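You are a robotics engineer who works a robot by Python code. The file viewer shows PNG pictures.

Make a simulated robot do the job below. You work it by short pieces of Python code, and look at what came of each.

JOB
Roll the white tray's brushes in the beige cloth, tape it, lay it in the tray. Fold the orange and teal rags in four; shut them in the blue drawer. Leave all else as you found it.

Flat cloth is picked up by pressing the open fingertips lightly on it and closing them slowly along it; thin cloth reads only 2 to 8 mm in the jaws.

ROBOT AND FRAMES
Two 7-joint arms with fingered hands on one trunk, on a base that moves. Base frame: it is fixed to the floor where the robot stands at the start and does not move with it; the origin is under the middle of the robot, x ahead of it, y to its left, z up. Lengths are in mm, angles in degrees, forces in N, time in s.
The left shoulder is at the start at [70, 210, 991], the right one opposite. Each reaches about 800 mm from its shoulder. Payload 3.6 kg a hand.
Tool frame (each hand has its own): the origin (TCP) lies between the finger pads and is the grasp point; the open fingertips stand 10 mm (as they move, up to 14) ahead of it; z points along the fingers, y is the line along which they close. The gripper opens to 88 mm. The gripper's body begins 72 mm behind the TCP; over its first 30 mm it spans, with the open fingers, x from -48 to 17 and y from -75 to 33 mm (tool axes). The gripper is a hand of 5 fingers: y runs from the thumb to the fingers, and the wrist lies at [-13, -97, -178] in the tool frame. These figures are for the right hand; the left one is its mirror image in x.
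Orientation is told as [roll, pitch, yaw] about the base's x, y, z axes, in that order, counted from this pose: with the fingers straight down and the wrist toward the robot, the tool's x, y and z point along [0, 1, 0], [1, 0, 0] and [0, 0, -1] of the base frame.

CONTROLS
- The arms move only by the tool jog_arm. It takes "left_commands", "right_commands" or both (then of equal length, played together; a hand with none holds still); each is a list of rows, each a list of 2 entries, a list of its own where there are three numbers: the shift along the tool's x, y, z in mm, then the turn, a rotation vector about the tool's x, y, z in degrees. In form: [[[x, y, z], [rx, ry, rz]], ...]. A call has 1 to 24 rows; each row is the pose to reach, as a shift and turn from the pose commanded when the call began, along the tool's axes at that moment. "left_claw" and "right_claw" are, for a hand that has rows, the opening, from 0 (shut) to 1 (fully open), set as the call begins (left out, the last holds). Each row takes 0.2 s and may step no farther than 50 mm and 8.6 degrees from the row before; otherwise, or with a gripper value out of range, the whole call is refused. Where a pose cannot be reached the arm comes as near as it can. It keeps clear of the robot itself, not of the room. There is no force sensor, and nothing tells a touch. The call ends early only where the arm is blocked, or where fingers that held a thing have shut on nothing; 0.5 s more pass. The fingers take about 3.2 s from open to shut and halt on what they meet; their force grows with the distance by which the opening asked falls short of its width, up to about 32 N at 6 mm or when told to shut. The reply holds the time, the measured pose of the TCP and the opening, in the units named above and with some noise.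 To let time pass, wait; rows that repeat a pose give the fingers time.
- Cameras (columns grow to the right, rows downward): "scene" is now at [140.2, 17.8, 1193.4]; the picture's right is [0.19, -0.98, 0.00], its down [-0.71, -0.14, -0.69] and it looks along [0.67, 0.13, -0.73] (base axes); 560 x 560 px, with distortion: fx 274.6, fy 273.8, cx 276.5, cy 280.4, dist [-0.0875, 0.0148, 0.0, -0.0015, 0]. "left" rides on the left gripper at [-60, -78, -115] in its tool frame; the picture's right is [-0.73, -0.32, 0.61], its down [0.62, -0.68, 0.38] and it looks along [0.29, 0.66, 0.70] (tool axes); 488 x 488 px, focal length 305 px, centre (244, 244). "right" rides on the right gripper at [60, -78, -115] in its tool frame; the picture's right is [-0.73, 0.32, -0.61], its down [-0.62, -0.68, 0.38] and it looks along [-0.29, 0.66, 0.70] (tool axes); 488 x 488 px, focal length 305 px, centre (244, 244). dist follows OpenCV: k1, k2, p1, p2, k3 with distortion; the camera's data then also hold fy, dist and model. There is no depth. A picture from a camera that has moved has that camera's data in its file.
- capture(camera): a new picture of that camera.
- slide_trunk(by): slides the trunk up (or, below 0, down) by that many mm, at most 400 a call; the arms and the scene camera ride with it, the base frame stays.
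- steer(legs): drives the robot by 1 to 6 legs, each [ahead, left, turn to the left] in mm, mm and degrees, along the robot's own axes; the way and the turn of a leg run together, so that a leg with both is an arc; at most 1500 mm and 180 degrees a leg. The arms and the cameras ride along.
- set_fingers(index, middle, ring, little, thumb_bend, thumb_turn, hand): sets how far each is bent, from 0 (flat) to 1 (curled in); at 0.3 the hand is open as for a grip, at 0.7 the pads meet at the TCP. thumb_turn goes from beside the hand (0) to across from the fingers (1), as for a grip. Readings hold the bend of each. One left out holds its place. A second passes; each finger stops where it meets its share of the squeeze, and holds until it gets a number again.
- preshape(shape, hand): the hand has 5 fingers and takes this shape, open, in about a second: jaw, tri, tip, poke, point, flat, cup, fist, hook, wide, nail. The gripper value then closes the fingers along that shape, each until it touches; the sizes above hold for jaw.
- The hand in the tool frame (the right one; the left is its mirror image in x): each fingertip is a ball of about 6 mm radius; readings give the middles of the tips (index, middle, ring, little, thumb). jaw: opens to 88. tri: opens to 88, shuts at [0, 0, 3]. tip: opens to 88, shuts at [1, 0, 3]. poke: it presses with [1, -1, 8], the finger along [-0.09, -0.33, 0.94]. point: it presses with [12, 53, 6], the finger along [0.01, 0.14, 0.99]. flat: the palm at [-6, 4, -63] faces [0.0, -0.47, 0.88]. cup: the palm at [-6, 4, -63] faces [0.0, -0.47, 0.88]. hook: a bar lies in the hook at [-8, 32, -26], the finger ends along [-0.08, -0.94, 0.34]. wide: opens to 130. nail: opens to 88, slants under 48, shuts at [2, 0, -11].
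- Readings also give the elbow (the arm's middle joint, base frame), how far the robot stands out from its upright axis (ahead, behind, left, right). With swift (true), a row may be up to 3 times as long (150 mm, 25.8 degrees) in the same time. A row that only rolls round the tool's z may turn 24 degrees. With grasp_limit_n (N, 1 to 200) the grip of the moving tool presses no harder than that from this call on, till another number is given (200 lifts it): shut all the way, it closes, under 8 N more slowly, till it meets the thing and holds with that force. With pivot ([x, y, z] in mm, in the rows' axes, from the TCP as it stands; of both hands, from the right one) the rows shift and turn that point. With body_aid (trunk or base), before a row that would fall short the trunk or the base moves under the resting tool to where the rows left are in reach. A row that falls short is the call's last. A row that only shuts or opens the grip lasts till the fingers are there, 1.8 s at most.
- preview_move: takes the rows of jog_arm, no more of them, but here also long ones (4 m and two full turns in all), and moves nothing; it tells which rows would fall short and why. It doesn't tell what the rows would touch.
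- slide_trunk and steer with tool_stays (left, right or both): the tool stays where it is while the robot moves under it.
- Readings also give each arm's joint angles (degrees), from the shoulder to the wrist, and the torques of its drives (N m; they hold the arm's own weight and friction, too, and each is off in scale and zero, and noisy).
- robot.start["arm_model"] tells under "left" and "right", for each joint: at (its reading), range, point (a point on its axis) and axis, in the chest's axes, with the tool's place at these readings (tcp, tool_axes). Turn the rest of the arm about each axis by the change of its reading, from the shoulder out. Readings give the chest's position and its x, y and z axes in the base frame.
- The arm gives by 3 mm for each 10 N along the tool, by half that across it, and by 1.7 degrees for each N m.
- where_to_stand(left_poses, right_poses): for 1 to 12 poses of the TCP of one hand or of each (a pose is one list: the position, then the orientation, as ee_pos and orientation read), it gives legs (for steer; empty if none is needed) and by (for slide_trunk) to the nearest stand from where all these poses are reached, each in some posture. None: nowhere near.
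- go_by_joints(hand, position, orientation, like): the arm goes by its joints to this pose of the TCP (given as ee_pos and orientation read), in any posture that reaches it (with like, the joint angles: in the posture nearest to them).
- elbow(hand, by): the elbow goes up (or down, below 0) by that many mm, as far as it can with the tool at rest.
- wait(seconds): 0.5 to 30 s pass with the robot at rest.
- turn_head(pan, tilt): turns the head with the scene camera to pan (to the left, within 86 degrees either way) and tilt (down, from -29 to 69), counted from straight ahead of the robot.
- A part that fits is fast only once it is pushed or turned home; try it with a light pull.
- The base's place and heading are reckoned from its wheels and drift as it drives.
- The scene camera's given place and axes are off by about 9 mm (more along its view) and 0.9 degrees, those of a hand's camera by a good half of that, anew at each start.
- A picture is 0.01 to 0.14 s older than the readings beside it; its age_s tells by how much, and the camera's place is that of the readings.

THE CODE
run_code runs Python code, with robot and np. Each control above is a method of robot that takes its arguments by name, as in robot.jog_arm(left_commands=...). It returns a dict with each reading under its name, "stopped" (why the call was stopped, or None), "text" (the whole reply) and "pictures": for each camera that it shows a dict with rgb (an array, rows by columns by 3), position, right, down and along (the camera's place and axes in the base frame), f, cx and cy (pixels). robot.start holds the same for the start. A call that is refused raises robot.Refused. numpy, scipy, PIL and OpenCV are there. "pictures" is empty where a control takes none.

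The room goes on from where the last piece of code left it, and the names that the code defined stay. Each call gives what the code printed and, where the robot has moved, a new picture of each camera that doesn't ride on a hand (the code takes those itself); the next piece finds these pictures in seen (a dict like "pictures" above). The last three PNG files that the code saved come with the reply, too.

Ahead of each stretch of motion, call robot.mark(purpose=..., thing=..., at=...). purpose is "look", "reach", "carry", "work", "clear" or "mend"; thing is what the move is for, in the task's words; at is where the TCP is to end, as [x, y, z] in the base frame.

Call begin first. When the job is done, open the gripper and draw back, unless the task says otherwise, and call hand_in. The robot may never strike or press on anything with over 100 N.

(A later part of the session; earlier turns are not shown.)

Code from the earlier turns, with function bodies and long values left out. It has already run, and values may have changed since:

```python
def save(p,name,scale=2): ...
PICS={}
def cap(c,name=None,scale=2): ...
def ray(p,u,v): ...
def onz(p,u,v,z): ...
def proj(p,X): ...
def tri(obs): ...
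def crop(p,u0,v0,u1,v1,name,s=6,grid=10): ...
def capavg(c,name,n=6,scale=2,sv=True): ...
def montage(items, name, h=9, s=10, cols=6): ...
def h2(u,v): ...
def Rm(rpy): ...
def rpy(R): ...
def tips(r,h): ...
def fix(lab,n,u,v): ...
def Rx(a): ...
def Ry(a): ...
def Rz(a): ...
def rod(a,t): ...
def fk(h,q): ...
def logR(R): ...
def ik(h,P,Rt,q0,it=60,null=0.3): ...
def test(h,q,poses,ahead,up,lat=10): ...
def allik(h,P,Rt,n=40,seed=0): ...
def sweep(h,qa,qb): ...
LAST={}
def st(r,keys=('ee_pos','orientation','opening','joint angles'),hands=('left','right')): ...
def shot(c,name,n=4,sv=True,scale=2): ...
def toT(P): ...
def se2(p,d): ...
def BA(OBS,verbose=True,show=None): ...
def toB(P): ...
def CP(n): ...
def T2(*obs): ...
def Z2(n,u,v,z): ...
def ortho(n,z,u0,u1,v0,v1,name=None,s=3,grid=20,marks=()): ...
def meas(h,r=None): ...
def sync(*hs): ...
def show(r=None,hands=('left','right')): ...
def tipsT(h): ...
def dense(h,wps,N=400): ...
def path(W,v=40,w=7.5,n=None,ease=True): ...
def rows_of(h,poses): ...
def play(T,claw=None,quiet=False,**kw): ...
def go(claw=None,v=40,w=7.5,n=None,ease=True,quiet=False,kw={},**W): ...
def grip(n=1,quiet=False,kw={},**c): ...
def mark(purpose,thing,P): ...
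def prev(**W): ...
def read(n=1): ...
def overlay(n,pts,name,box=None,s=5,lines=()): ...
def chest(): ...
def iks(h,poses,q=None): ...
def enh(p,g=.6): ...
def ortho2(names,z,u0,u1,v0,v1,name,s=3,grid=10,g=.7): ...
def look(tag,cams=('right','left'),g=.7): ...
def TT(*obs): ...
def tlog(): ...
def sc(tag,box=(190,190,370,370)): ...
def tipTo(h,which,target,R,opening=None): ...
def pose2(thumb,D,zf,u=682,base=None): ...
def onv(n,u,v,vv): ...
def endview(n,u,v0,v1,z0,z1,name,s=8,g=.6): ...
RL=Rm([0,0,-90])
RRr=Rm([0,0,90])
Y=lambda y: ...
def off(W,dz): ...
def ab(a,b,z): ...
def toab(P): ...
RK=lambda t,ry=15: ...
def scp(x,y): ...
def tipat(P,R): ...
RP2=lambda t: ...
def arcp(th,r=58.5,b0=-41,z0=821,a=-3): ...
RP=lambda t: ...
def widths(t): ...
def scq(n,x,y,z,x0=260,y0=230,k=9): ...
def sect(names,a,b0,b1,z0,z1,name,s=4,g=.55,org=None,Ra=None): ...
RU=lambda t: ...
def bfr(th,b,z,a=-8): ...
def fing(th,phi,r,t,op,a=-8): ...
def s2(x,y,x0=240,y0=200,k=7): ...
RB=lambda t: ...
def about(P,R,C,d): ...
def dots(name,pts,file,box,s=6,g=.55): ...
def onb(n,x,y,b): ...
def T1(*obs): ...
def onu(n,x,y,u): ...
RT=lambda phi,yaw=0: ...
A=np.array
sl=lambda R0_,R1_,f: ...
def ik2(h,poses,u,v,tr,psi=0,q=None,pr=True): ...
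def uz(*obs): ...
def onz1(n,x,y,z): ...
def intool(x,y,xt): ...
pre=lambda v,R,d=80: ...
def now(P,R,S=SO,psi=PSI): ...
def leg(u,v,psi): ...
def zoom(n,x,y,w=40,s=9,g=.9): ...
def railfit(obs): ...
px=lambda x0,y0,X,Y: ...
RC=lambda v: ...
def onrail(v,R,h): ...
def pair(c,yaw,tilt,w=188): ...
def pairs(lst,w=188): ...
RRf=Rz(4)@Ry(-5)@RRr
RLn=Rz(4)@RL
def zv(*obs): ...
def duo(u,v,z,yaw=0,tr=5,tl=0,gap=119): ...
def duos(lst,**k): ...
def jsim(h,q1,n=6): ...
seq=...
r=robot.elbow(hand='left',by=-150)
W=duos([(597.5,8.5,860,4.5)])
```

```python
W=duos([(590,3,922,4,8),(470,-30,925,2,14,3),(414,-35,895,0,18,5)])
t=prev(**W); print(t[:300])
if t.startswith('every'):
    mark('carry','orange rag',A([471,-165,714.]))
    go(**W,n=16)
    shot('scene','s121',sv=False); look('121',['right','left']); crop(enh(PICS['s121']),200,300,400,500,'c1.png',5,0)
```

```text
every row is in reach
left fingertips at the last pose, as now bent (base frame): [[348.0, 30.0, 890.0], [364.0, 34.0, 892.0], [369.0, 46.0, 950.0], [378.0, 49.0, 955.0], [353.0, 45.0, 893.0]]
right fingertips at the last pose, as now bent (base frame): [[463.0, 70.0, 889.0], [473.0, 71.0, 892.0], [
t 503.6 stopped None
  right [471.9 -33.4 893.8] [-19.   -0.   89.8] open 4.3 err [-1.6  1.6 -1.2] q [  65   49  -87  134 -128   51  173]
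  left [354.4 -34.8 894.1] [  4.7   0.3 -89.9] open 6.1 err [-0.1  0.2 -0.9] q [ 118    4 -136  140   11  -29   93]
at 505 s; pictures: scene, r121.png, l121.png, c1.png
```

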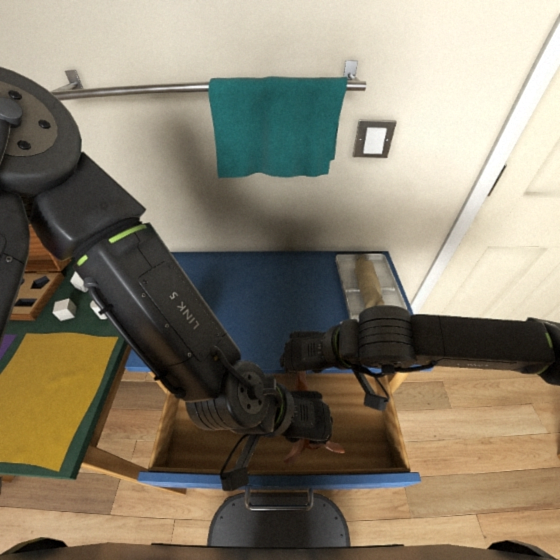

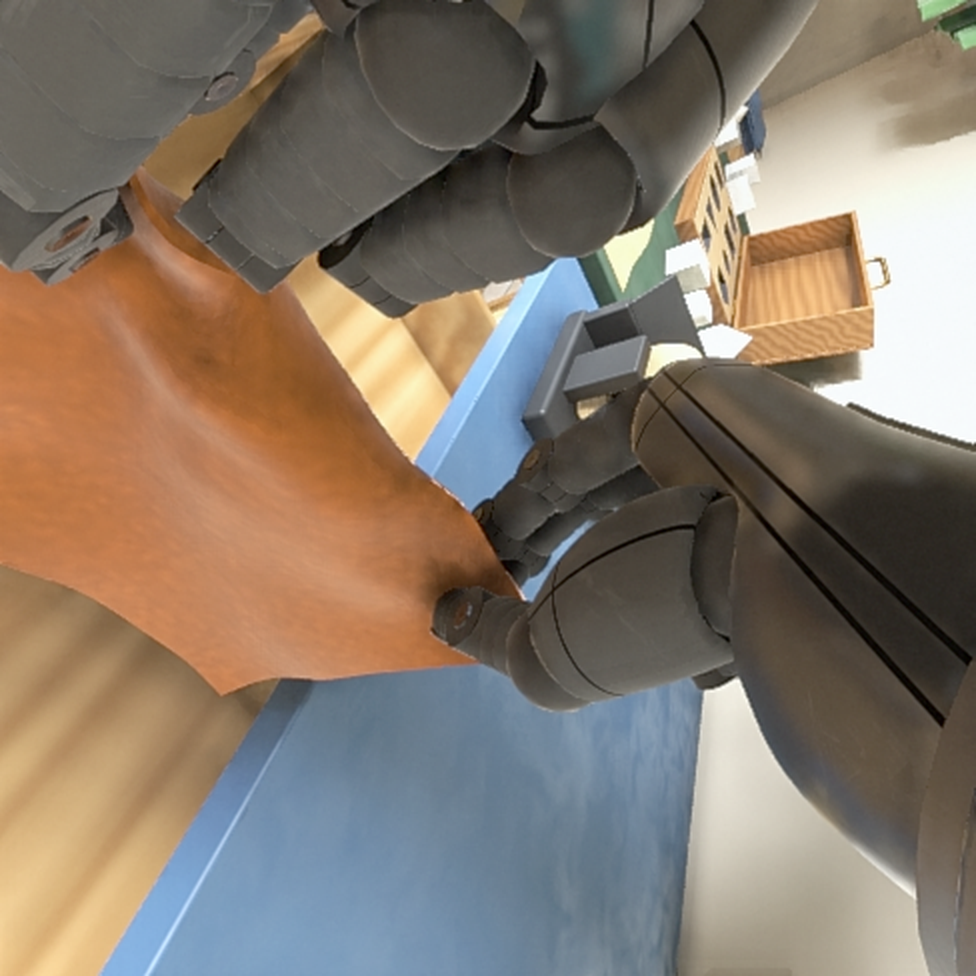

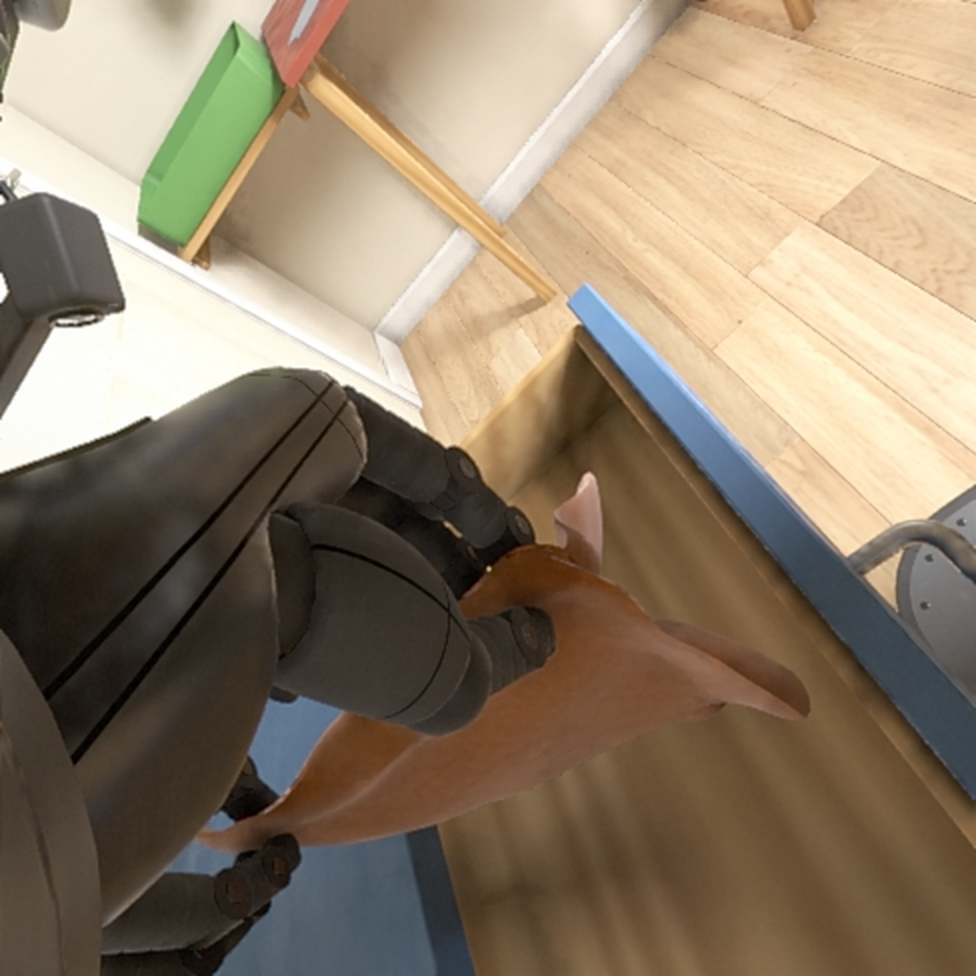

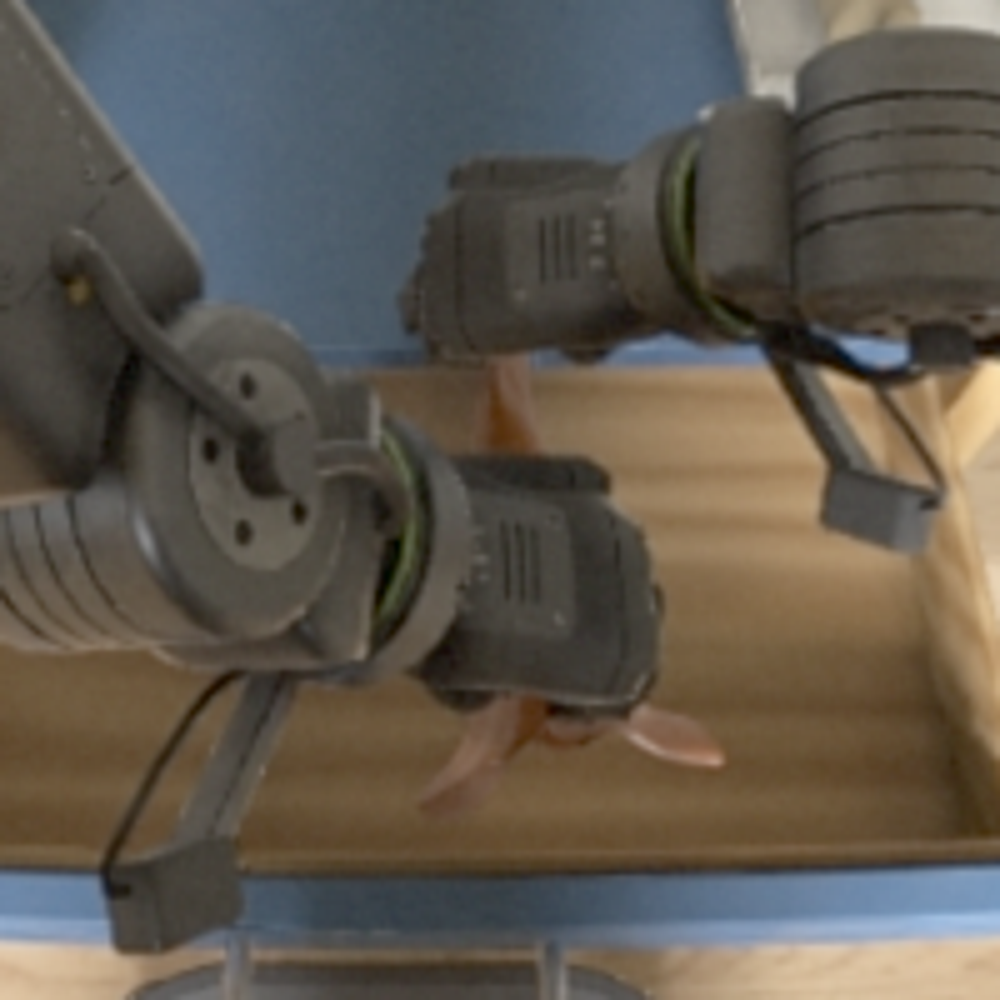

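```python
print('left corner',T1(('l121',*h2(805,712)),('s121',284.5,460.5)),'right corner',T1(('l121',*h2(588,476)),('s121',343.5,452)))
print('far corner',onu('r121',*h2(222,694),490),onu('r121',*h2(222,694),480))
def duo2(u,v,z,rl=0,rr=0,tr=18,tl=5,gap=118):
    c=A([u,v,z],float); d=A([gap/2,0,0]); Rr_=Rx(rr)@Ry(-tr)@RRr; Rl_=Rx(rl)@Ry(-tl)@RL
    return (c+d,Rr_),(c-d,Rl_)
def duos2(lst,**k):
    pp=[duo2(*x,**k) for x in lst]; return dict(right=[p[0] for p in pp],left=[p[1] for p in pp])
sq=duos2([(412,-110,880,-22),(412,-160,835,-40),(412,-155,805,-40),(412,-125,768,-33),(412,-88,730,-20),(412,-60,714,-10)])
print(prev(**sq)[:500])
for P,R in sq['left']: print('cam',(P+R@A([-60,-78,-115.])).round(0),'wrist',(P+R@A([13,-97,-178.])).round(0))
print('right cam',[(P+R@A([60,-78,-115.])).round(0) for P,R in sq['right']])
```

```text
left corner (array([332.3,  -3.7, 790.3]), [0.0, 0.0]) right corner (array([ 340. , -107. ,  822.9]), [0.7, 0.7])
far corner [490.  -51.1 779.7] [480.  -56.4 798. ]
every row is in reach
left fingertips at the last pose, as now bent (base frame): [[351.0, 6.0, 710.0], [368.0, 10.0, 713.0], [370.0, 31.0, 768.0], [379.0, 35.0, 772.0], [355.0, 20.0, 710.0]]
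right fingertips at the last pose, as now bent (base frame): [[468.0, 46.0, 708.0], [479.0, 47.0, 711.0], [477.0, 35.0, 771.0], [485.0, 36.0, 778.0], [473.0, 33.0, 711.0]]
cam [283.   3. 952.] wrist [ 350.   47. 1009.]
cam [283. -30. 869.] wrist [350.  29. 909.]
cam [283. -25. 839.] wrist [350.  34. 879.]
cam [283.  -0. 817.] wrist [350.  54. 865.]
cam [283.  23. 806.] wrist [350.  64. 865.]
cam [283.  36. 808.] wrist [350.  67. 873.]
right cam [array([ 378., -188.,  971.]), array([ 378., -238.,  926.]), array([ 378., -233.,  896.]), array([ 378., -203.,  859.]), array([ 378., -166.,  821.]), array([ 378., -138.,  805.])]
at 505 s; pictures: scene
```

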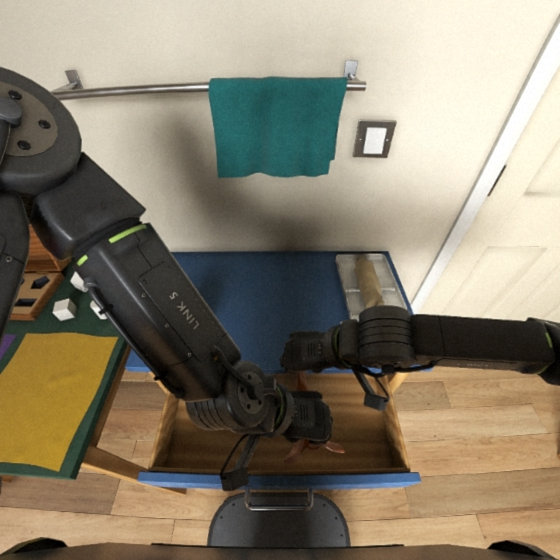

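```python
sq=duos2([(414,-105,878,-16),(414,-160,828,-32)])
go(**sq,n=10)
shot('scene','s122',sv=False); look('122',['right','left']); crop(enh(PICS['s122']),240,320,440,500,'c1.png',5,0)
```

```text
t 507.4 stopped None
  right [ 471.9 -158.6  826.5] [-19.   -0.   89.8] open 4.3 err [-1.1  1.4 -1.5] q [  55   71  -89  128 -113   32  141]
  left [ 354.7 -159.   825.7] [  5.  -31.7 -90.2] open 5.9 err [-0.3  1.  -2.3] q [  62   17 -116  116  -23  -24   76]
at 507 s; pictures: scene, r122.png, l122.png, c1.png
```

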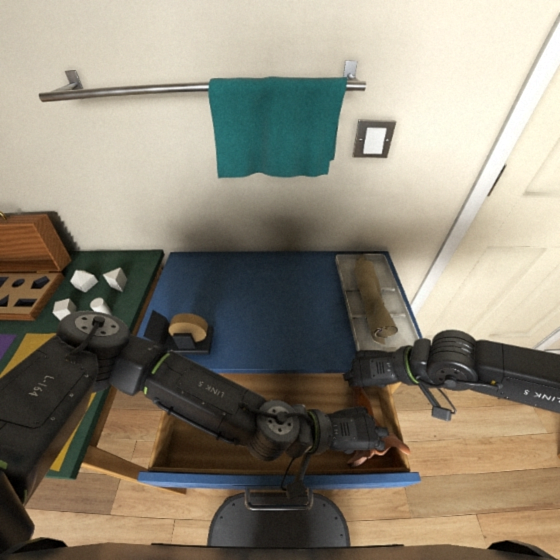

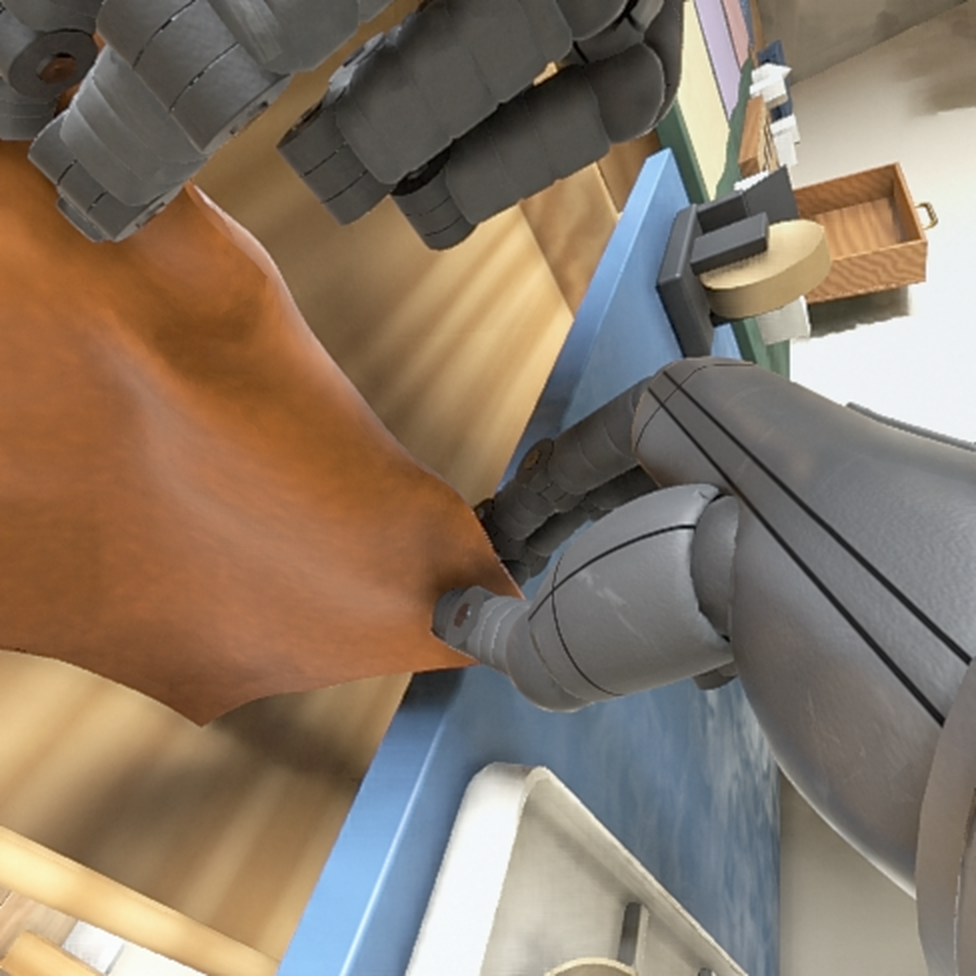

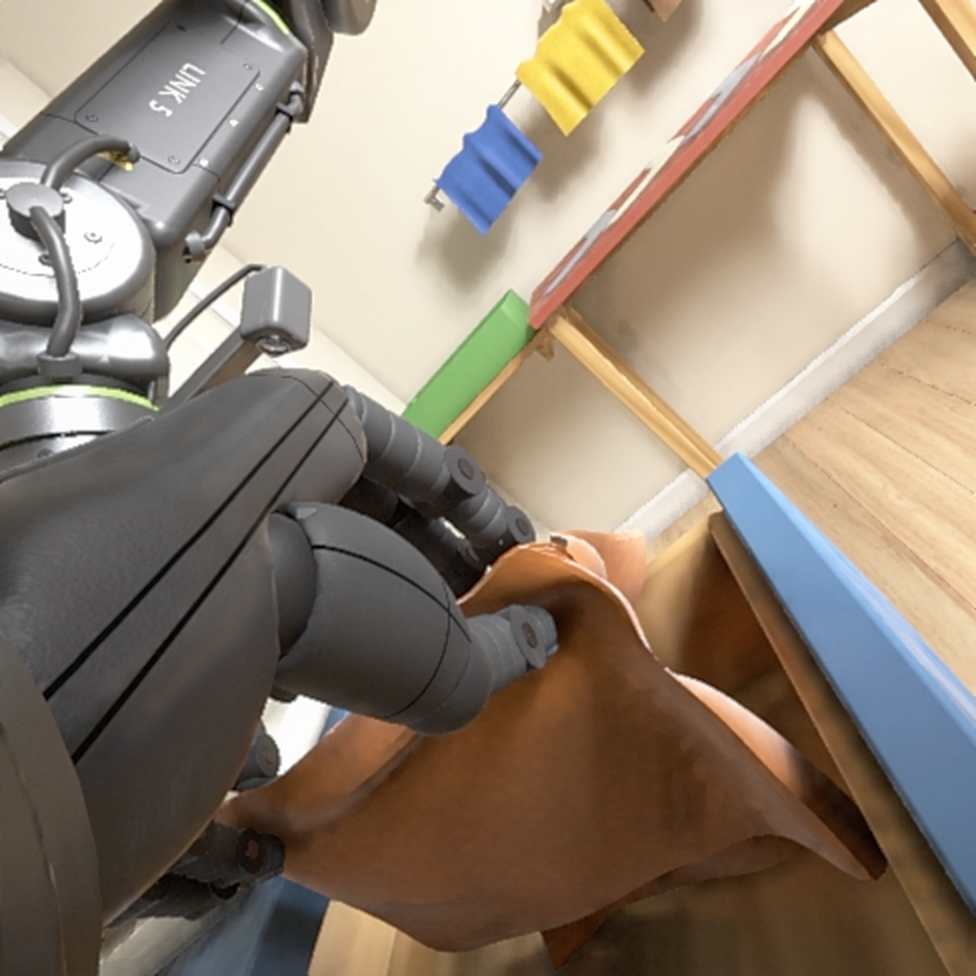

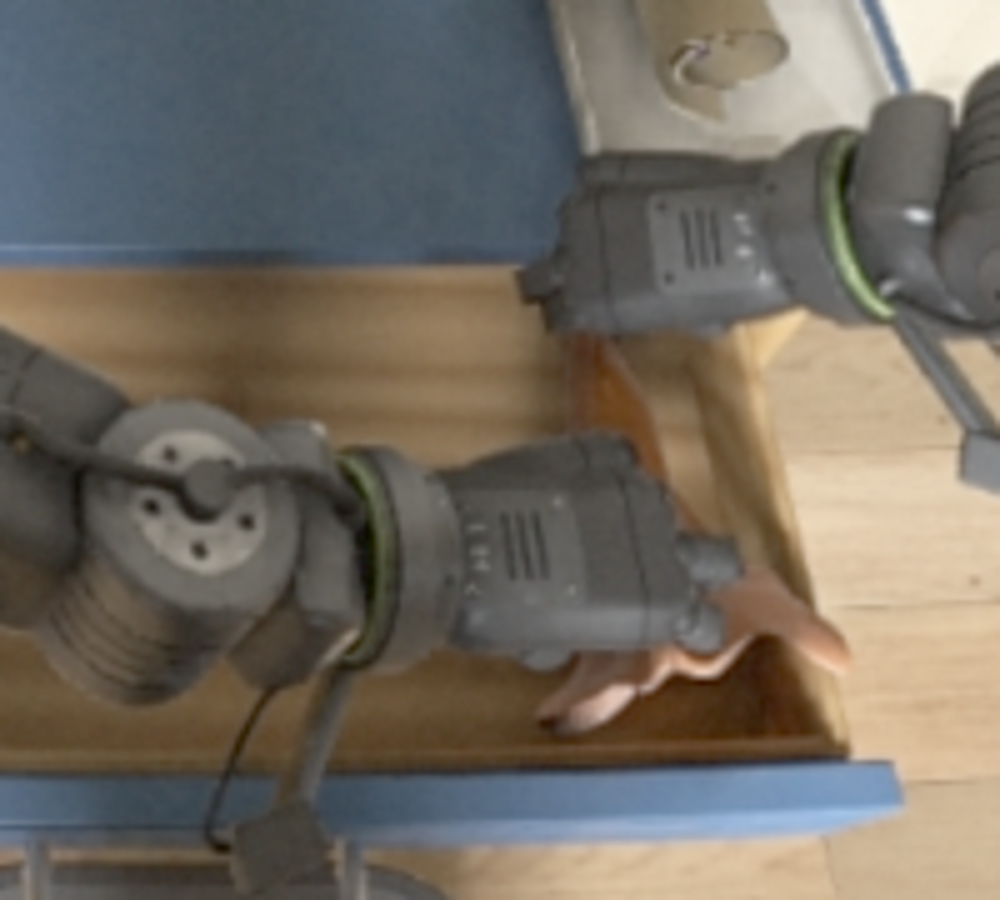

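```python
print('lead corner',T1(('l122',*h2(876,877)),('s122',347.5,463.5)))
print('far corners',[ (onu('l122',*h2(556,965),u)) for u in (440,460,480)], onu('r122',*h2(203,726),485))
print('edge mid',[ (onu('l122',*h2(460,950),u)) for u in (420,440,460)])
```

```text
lead corner (array([ 334.4, -131.8,  729.1]), [0.3, 0.3])
far corners [array([ 440. , -150.3,  727.4]), array([ 460. , -165.5,  707. ]), array([ 480. , -180.8,  686.6])] [ 485.  -190.3  722.8]
edge mid [array([ 420. , -124.5,  781.8]), array([ 440. , -138.1,  766.5]), array([ 460. , -151.8,  751.2])]
at 507 s; pictures: none, as the robot has not moved
```

```python
sq=duos2([(414,-160,803,-32),(414,-140,790,-32),(414,-108,776,-30)])
go(**sq,n=9)
shot('scene','s123',sv=False); look('123',['right','left']); crop(enh(PICS['s123']),240,320,440,500,'c1.png',5,0)
```

```text
t 509.7 stopped None
  right [ 473.  -106.2  774.1] [-18.9   0.   89.8] open 4.3 err [-0.   1.8 -1.9] q [  48   58  -88  122 -130   32  153]
  left [ 354.8 -106.4  773.8] [  5.1 -29.8 -90.1] open 5.9 err [-0.2  1.6 -2.2] q [  55   26 -116  114  -33  -17   76]
at 510 s; pictures: scene, r123.png, l123.png, c1.png
```

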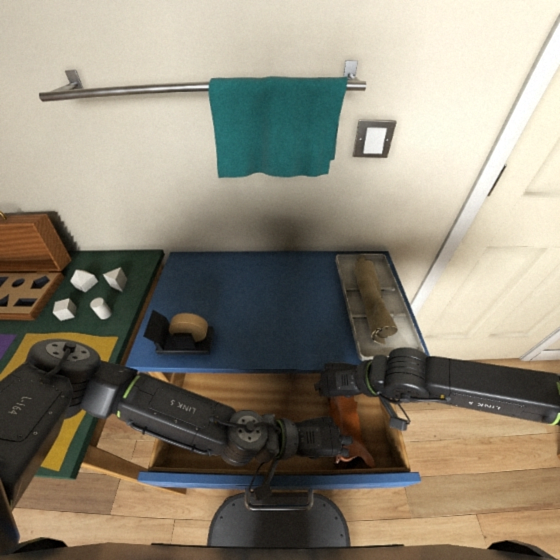

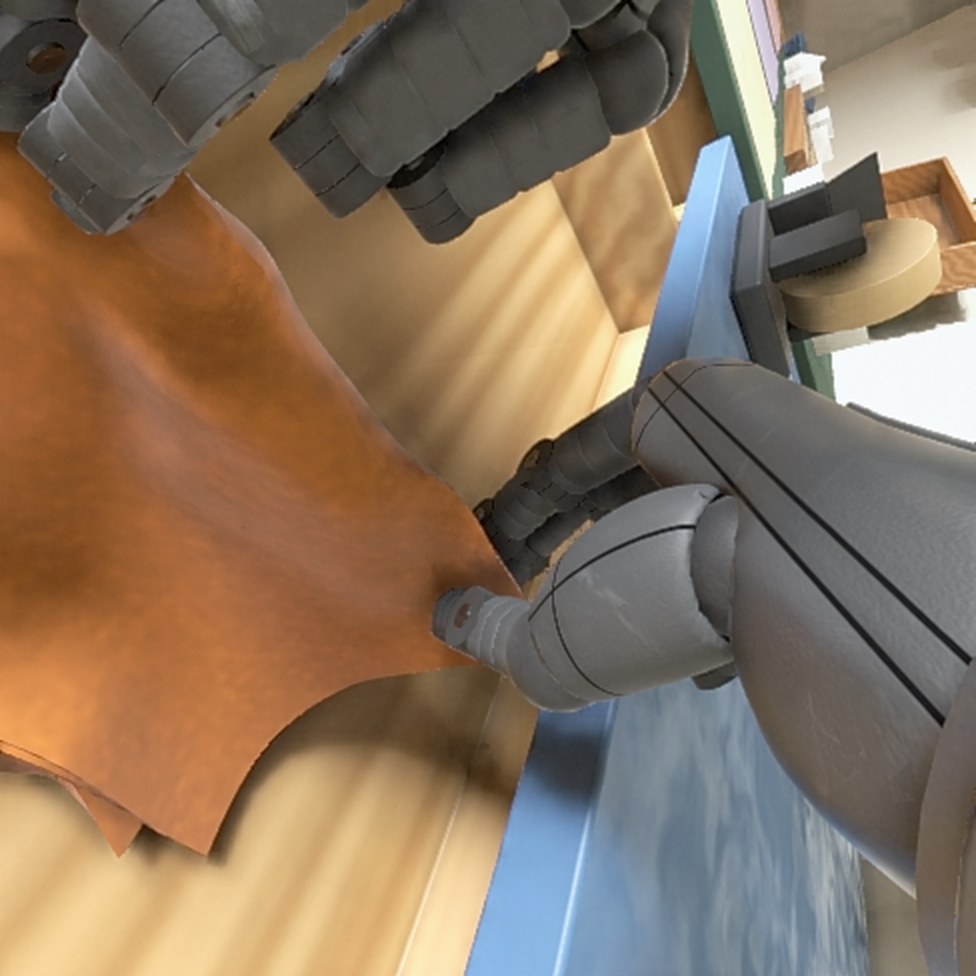

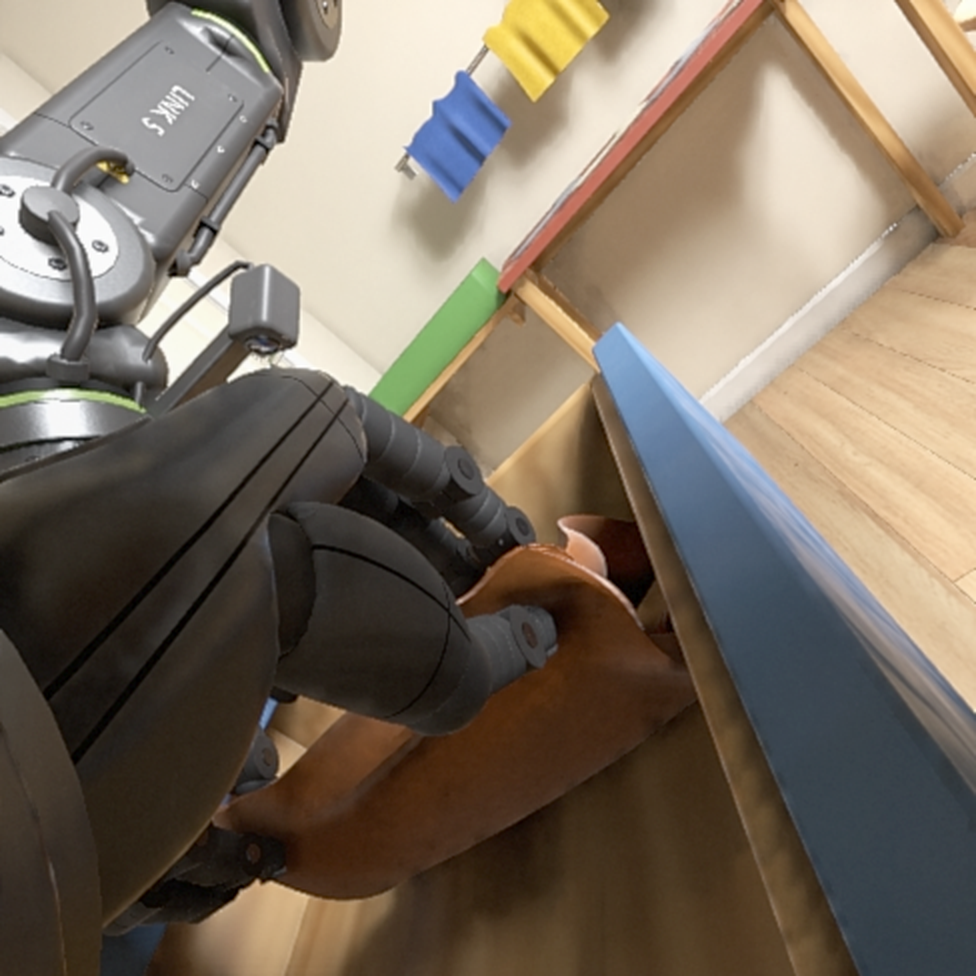

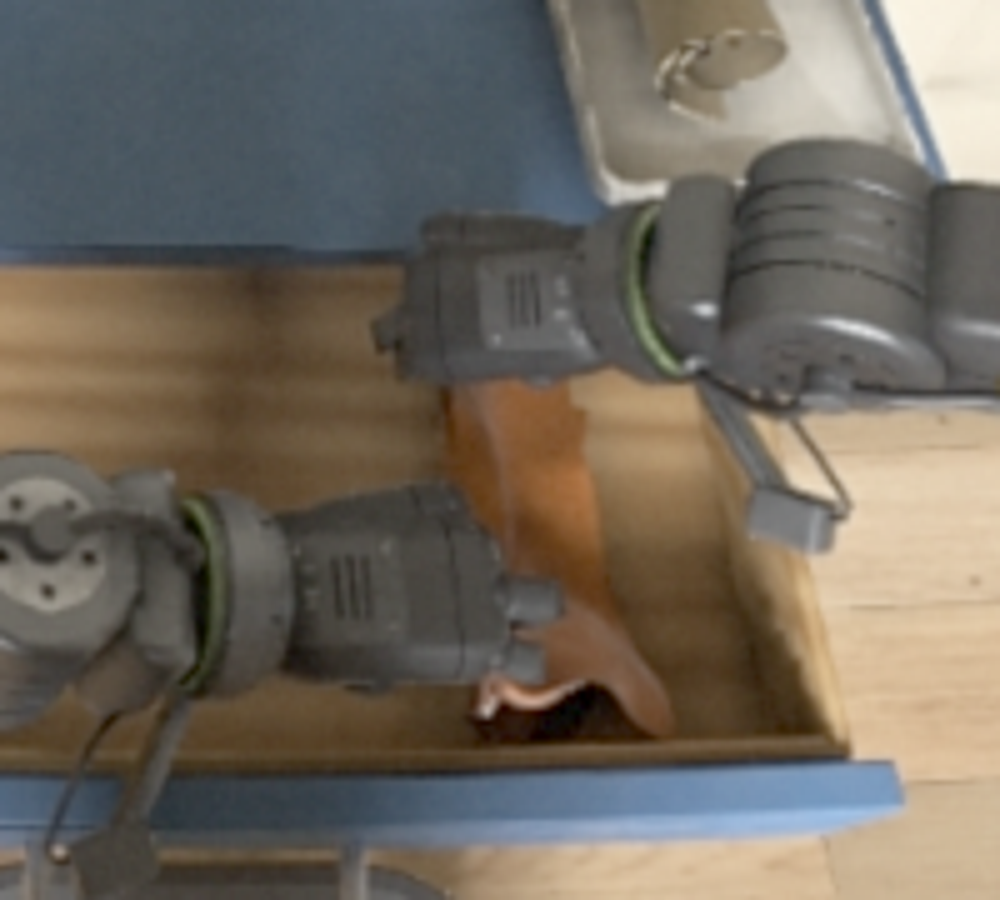

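```python
sq=duos2([(415,-80,745,-22),(415,-52,722,-12),(415,-34,717,-8)])
t=prev(**sq); print(t[:200])
go(**sq,n=9)
shot('scene','s124',sv=False); look('124',['right','left']); crop(enh(PICS['s124']),220,320,420,500,'c1.png',5,0)
```

```text
every row is in reach
left fingertips at the last pose, as now bent (base frame): [[349.0, 32.0, 713.0], [366.0, 36.0, 715.0], [369.0, 56.0, 771.0], [378.0, 59.0, 776.0], [354.0, 47.0, 714.0]]
right f
t 511.9 stopped None
  right [474.9 -32.4 716.3] [-18.9   0.1  89.8] open 4.1 err [ 0.9  1.6 -0.7] q [  29   41  -74  110 -140   40  150]
  left [355.9 -31.9 716.8] [  5.1  -7.7 -90. ] open 5.8 err [-0.1  2.1 -0.2] q [  72   20 -136  116  -12  -28   71]
at 512 s; pictures: scene, r124.png, l124.png, c1.png
```

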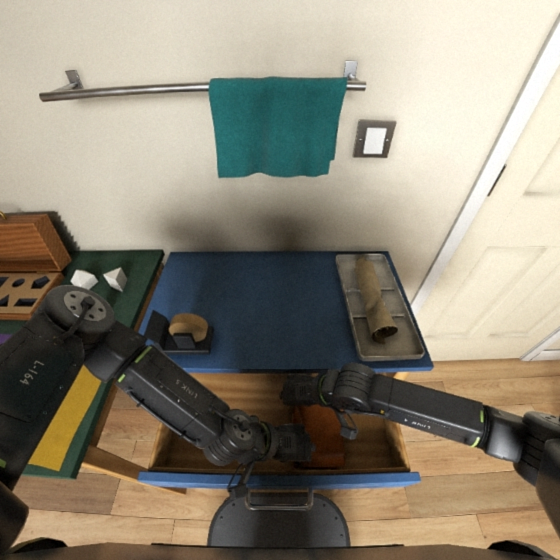

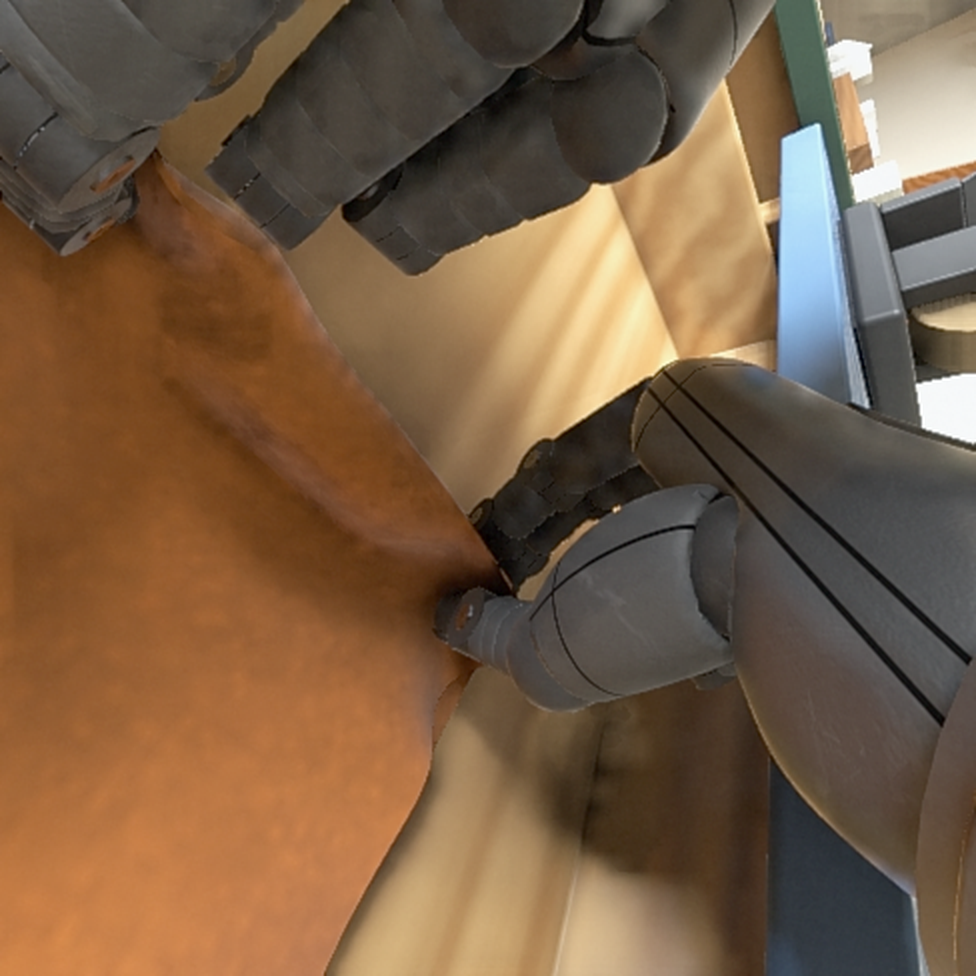

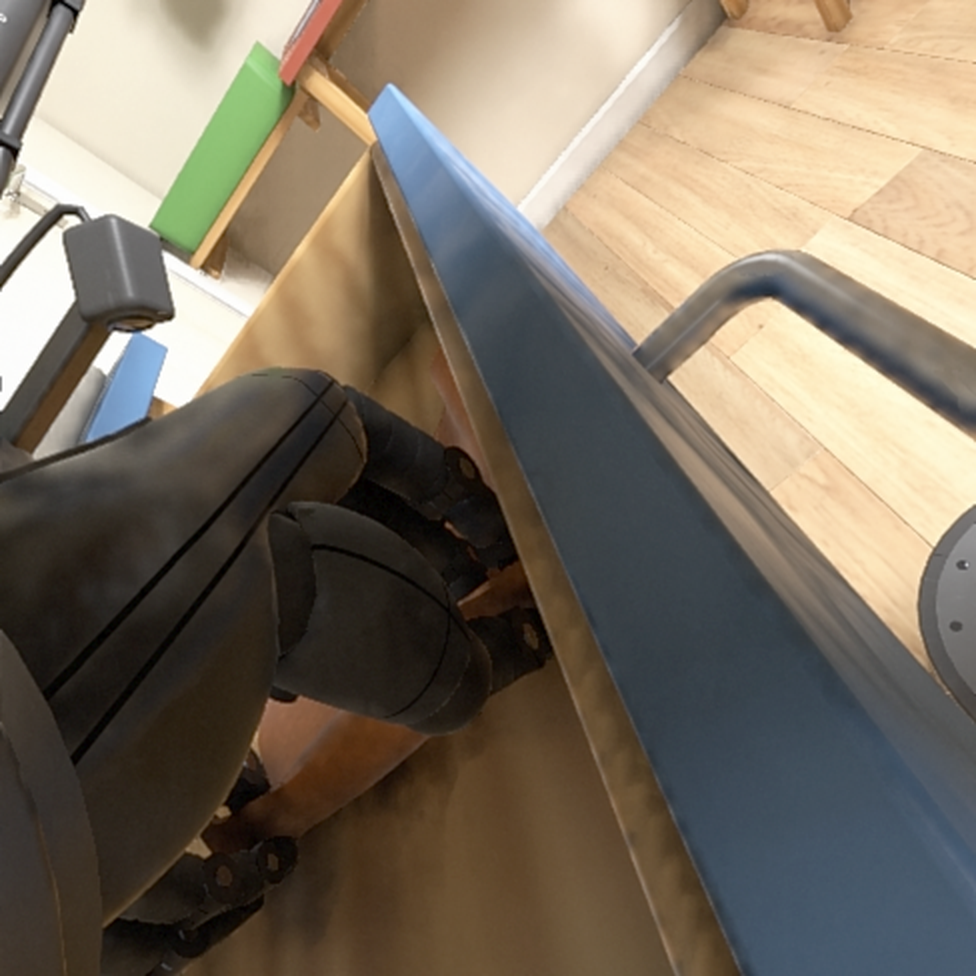

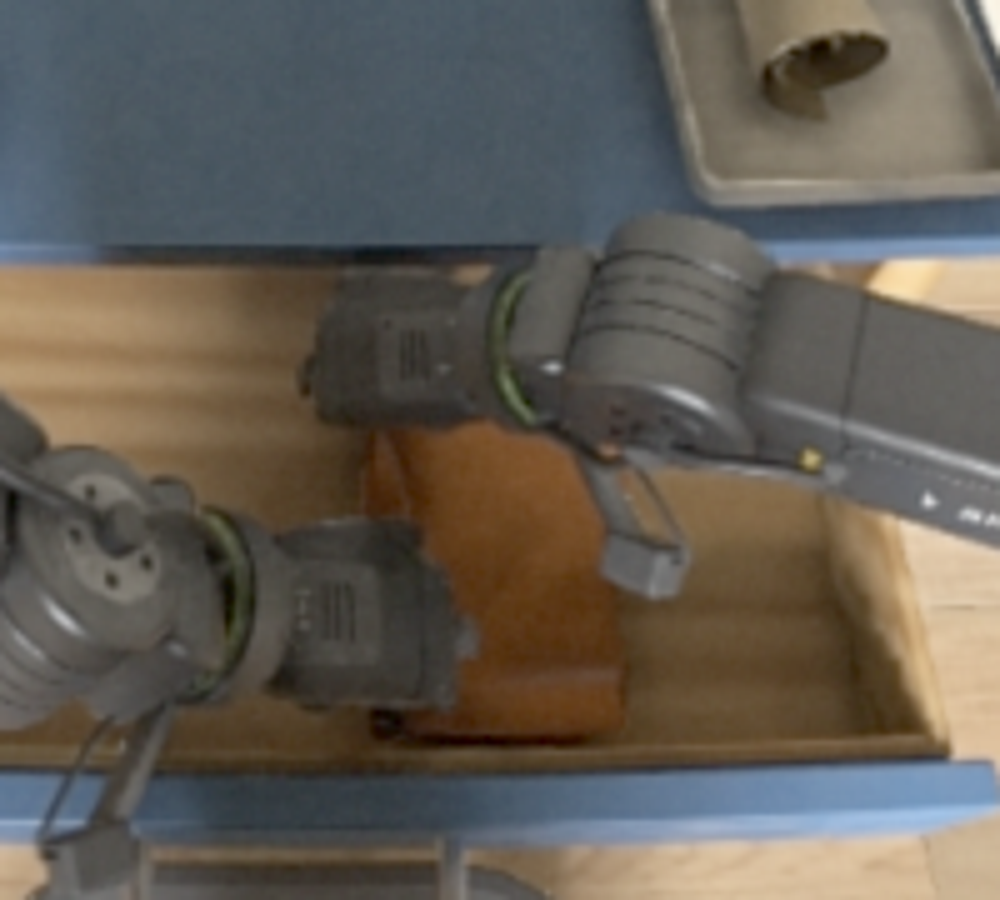

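```python
sq=duos2([(415,-16,719,-8)])
mark('clear','orange rag',A([470,-10,830.]))
go(**sq,n=5,ease=False,claw={'left':44,'right':44},quiet=True)
sq=duos2([(415,-12,750,-8),(415,-10,830,-10)])
t=prev(**sq); print(t[:200])
go(**sq,n=7)
shot('scene','s125',sv=False); look('125',['right','left']); crop(enh(PICS['s125']),220,320,420,500,'c1.png',5,0)
```

```text
every row is in reach
left fingertips at the last pose, as now bent (base frame): [[349.0, 35.0, 829.0], [363.0, 38.0, 831.0], [364.0, 81.0, 876.0], [372.0, 85.0, 881.0], [345.0, 91.0, 822.0]]
right f
t 515.5 stopped None
  right [473.3  -8.1 828.6] [-19.    0.1  89.8] open 43.7 err [-0.7  1.9 -1.4] q [  36   40  -68  126 -137   58  159]
  left [355.7  -8.3 828.9] [  5.1  -9.7 -90.4] open 44.1 err [-0.3  1.7 -1.1] q [  89   28 -135  136   -1  -30   67]
at 516 s; pictures: scene, r125.png, l125.png, c1.png
```

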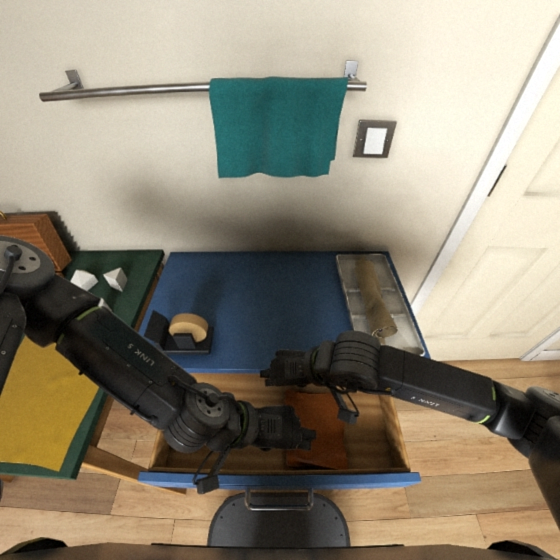

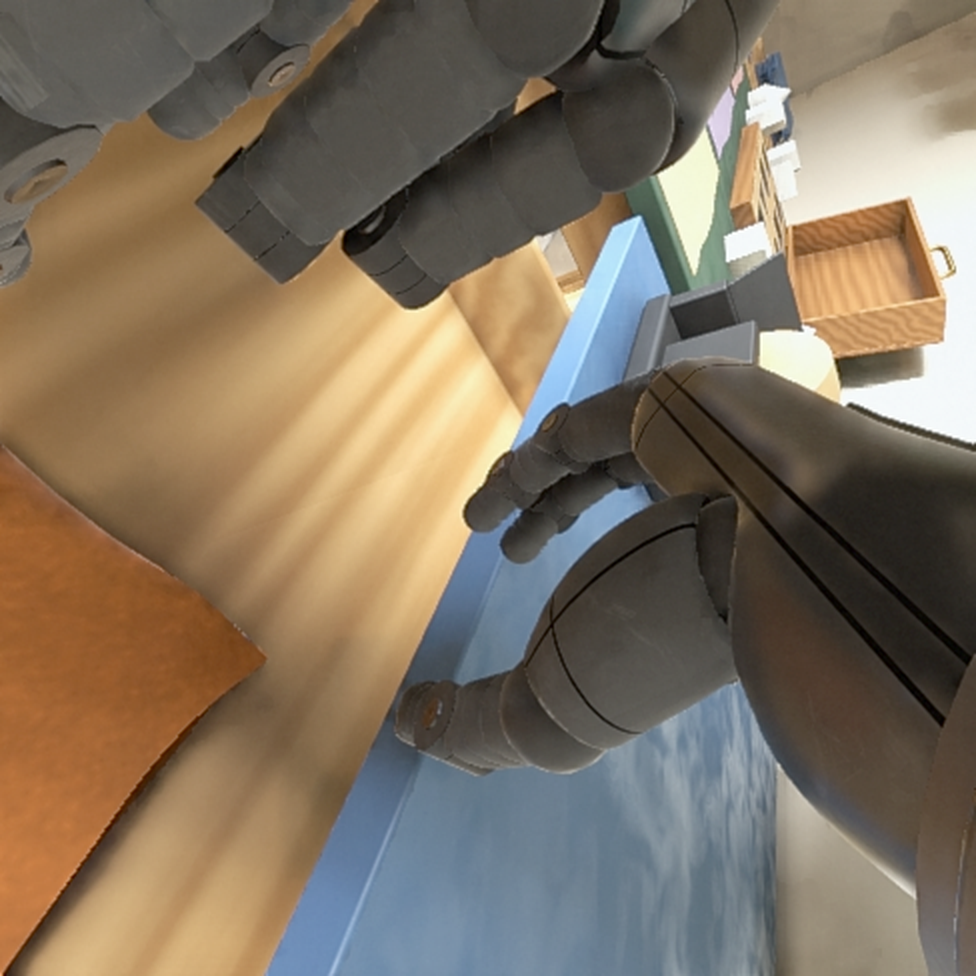

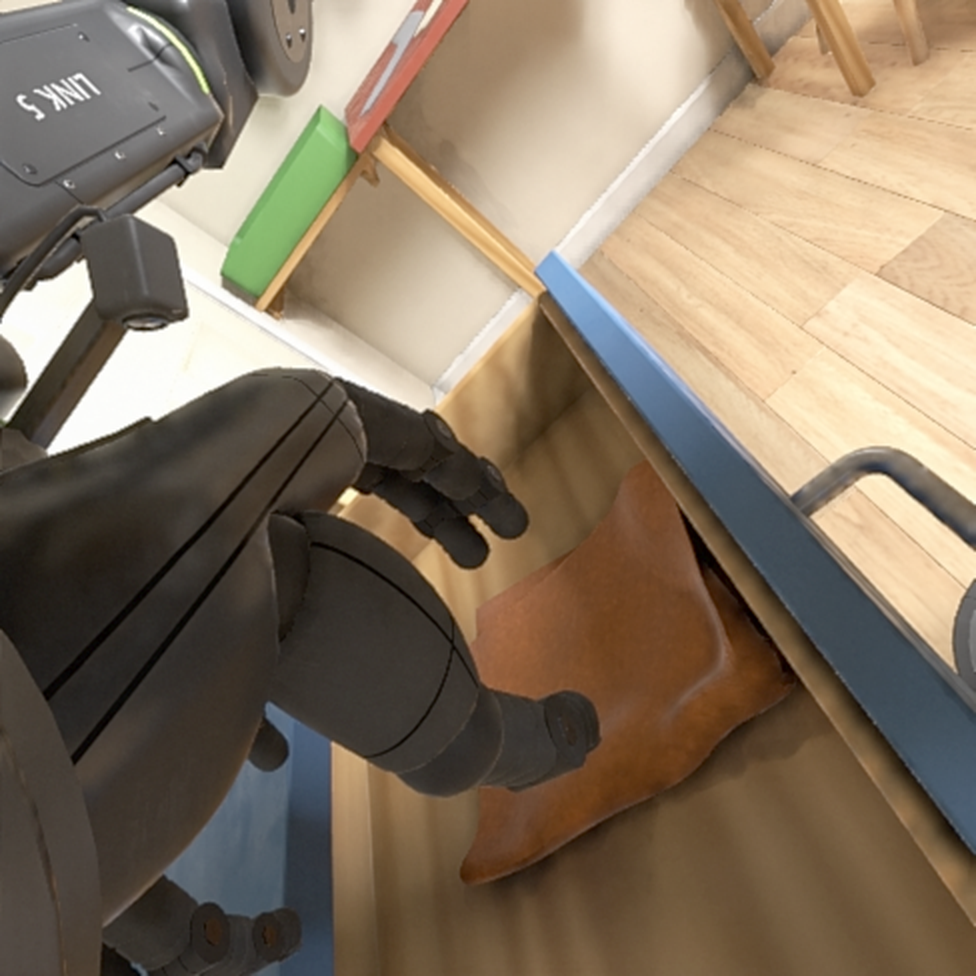

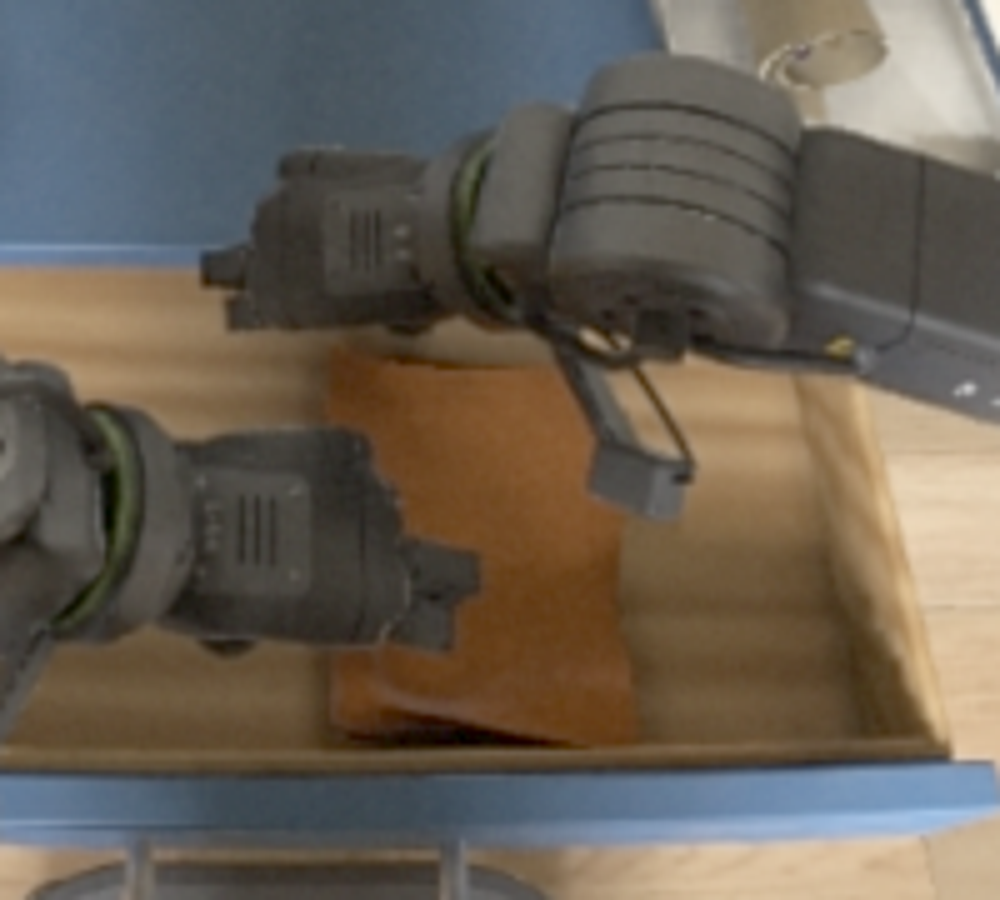

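```python
shot('scene','s125',n=10,sv=False); shot('left','l125',n=10,sv=False)
crop(enh(PICS['s125'],.55),275,385,355,475,'c1.png',10,10)
crop(enh(PICS['l125'],.55),220,215,420,455,'c2.png',5,10)
```

```text
at 516 s; pictures: c1.png, c2.png
```

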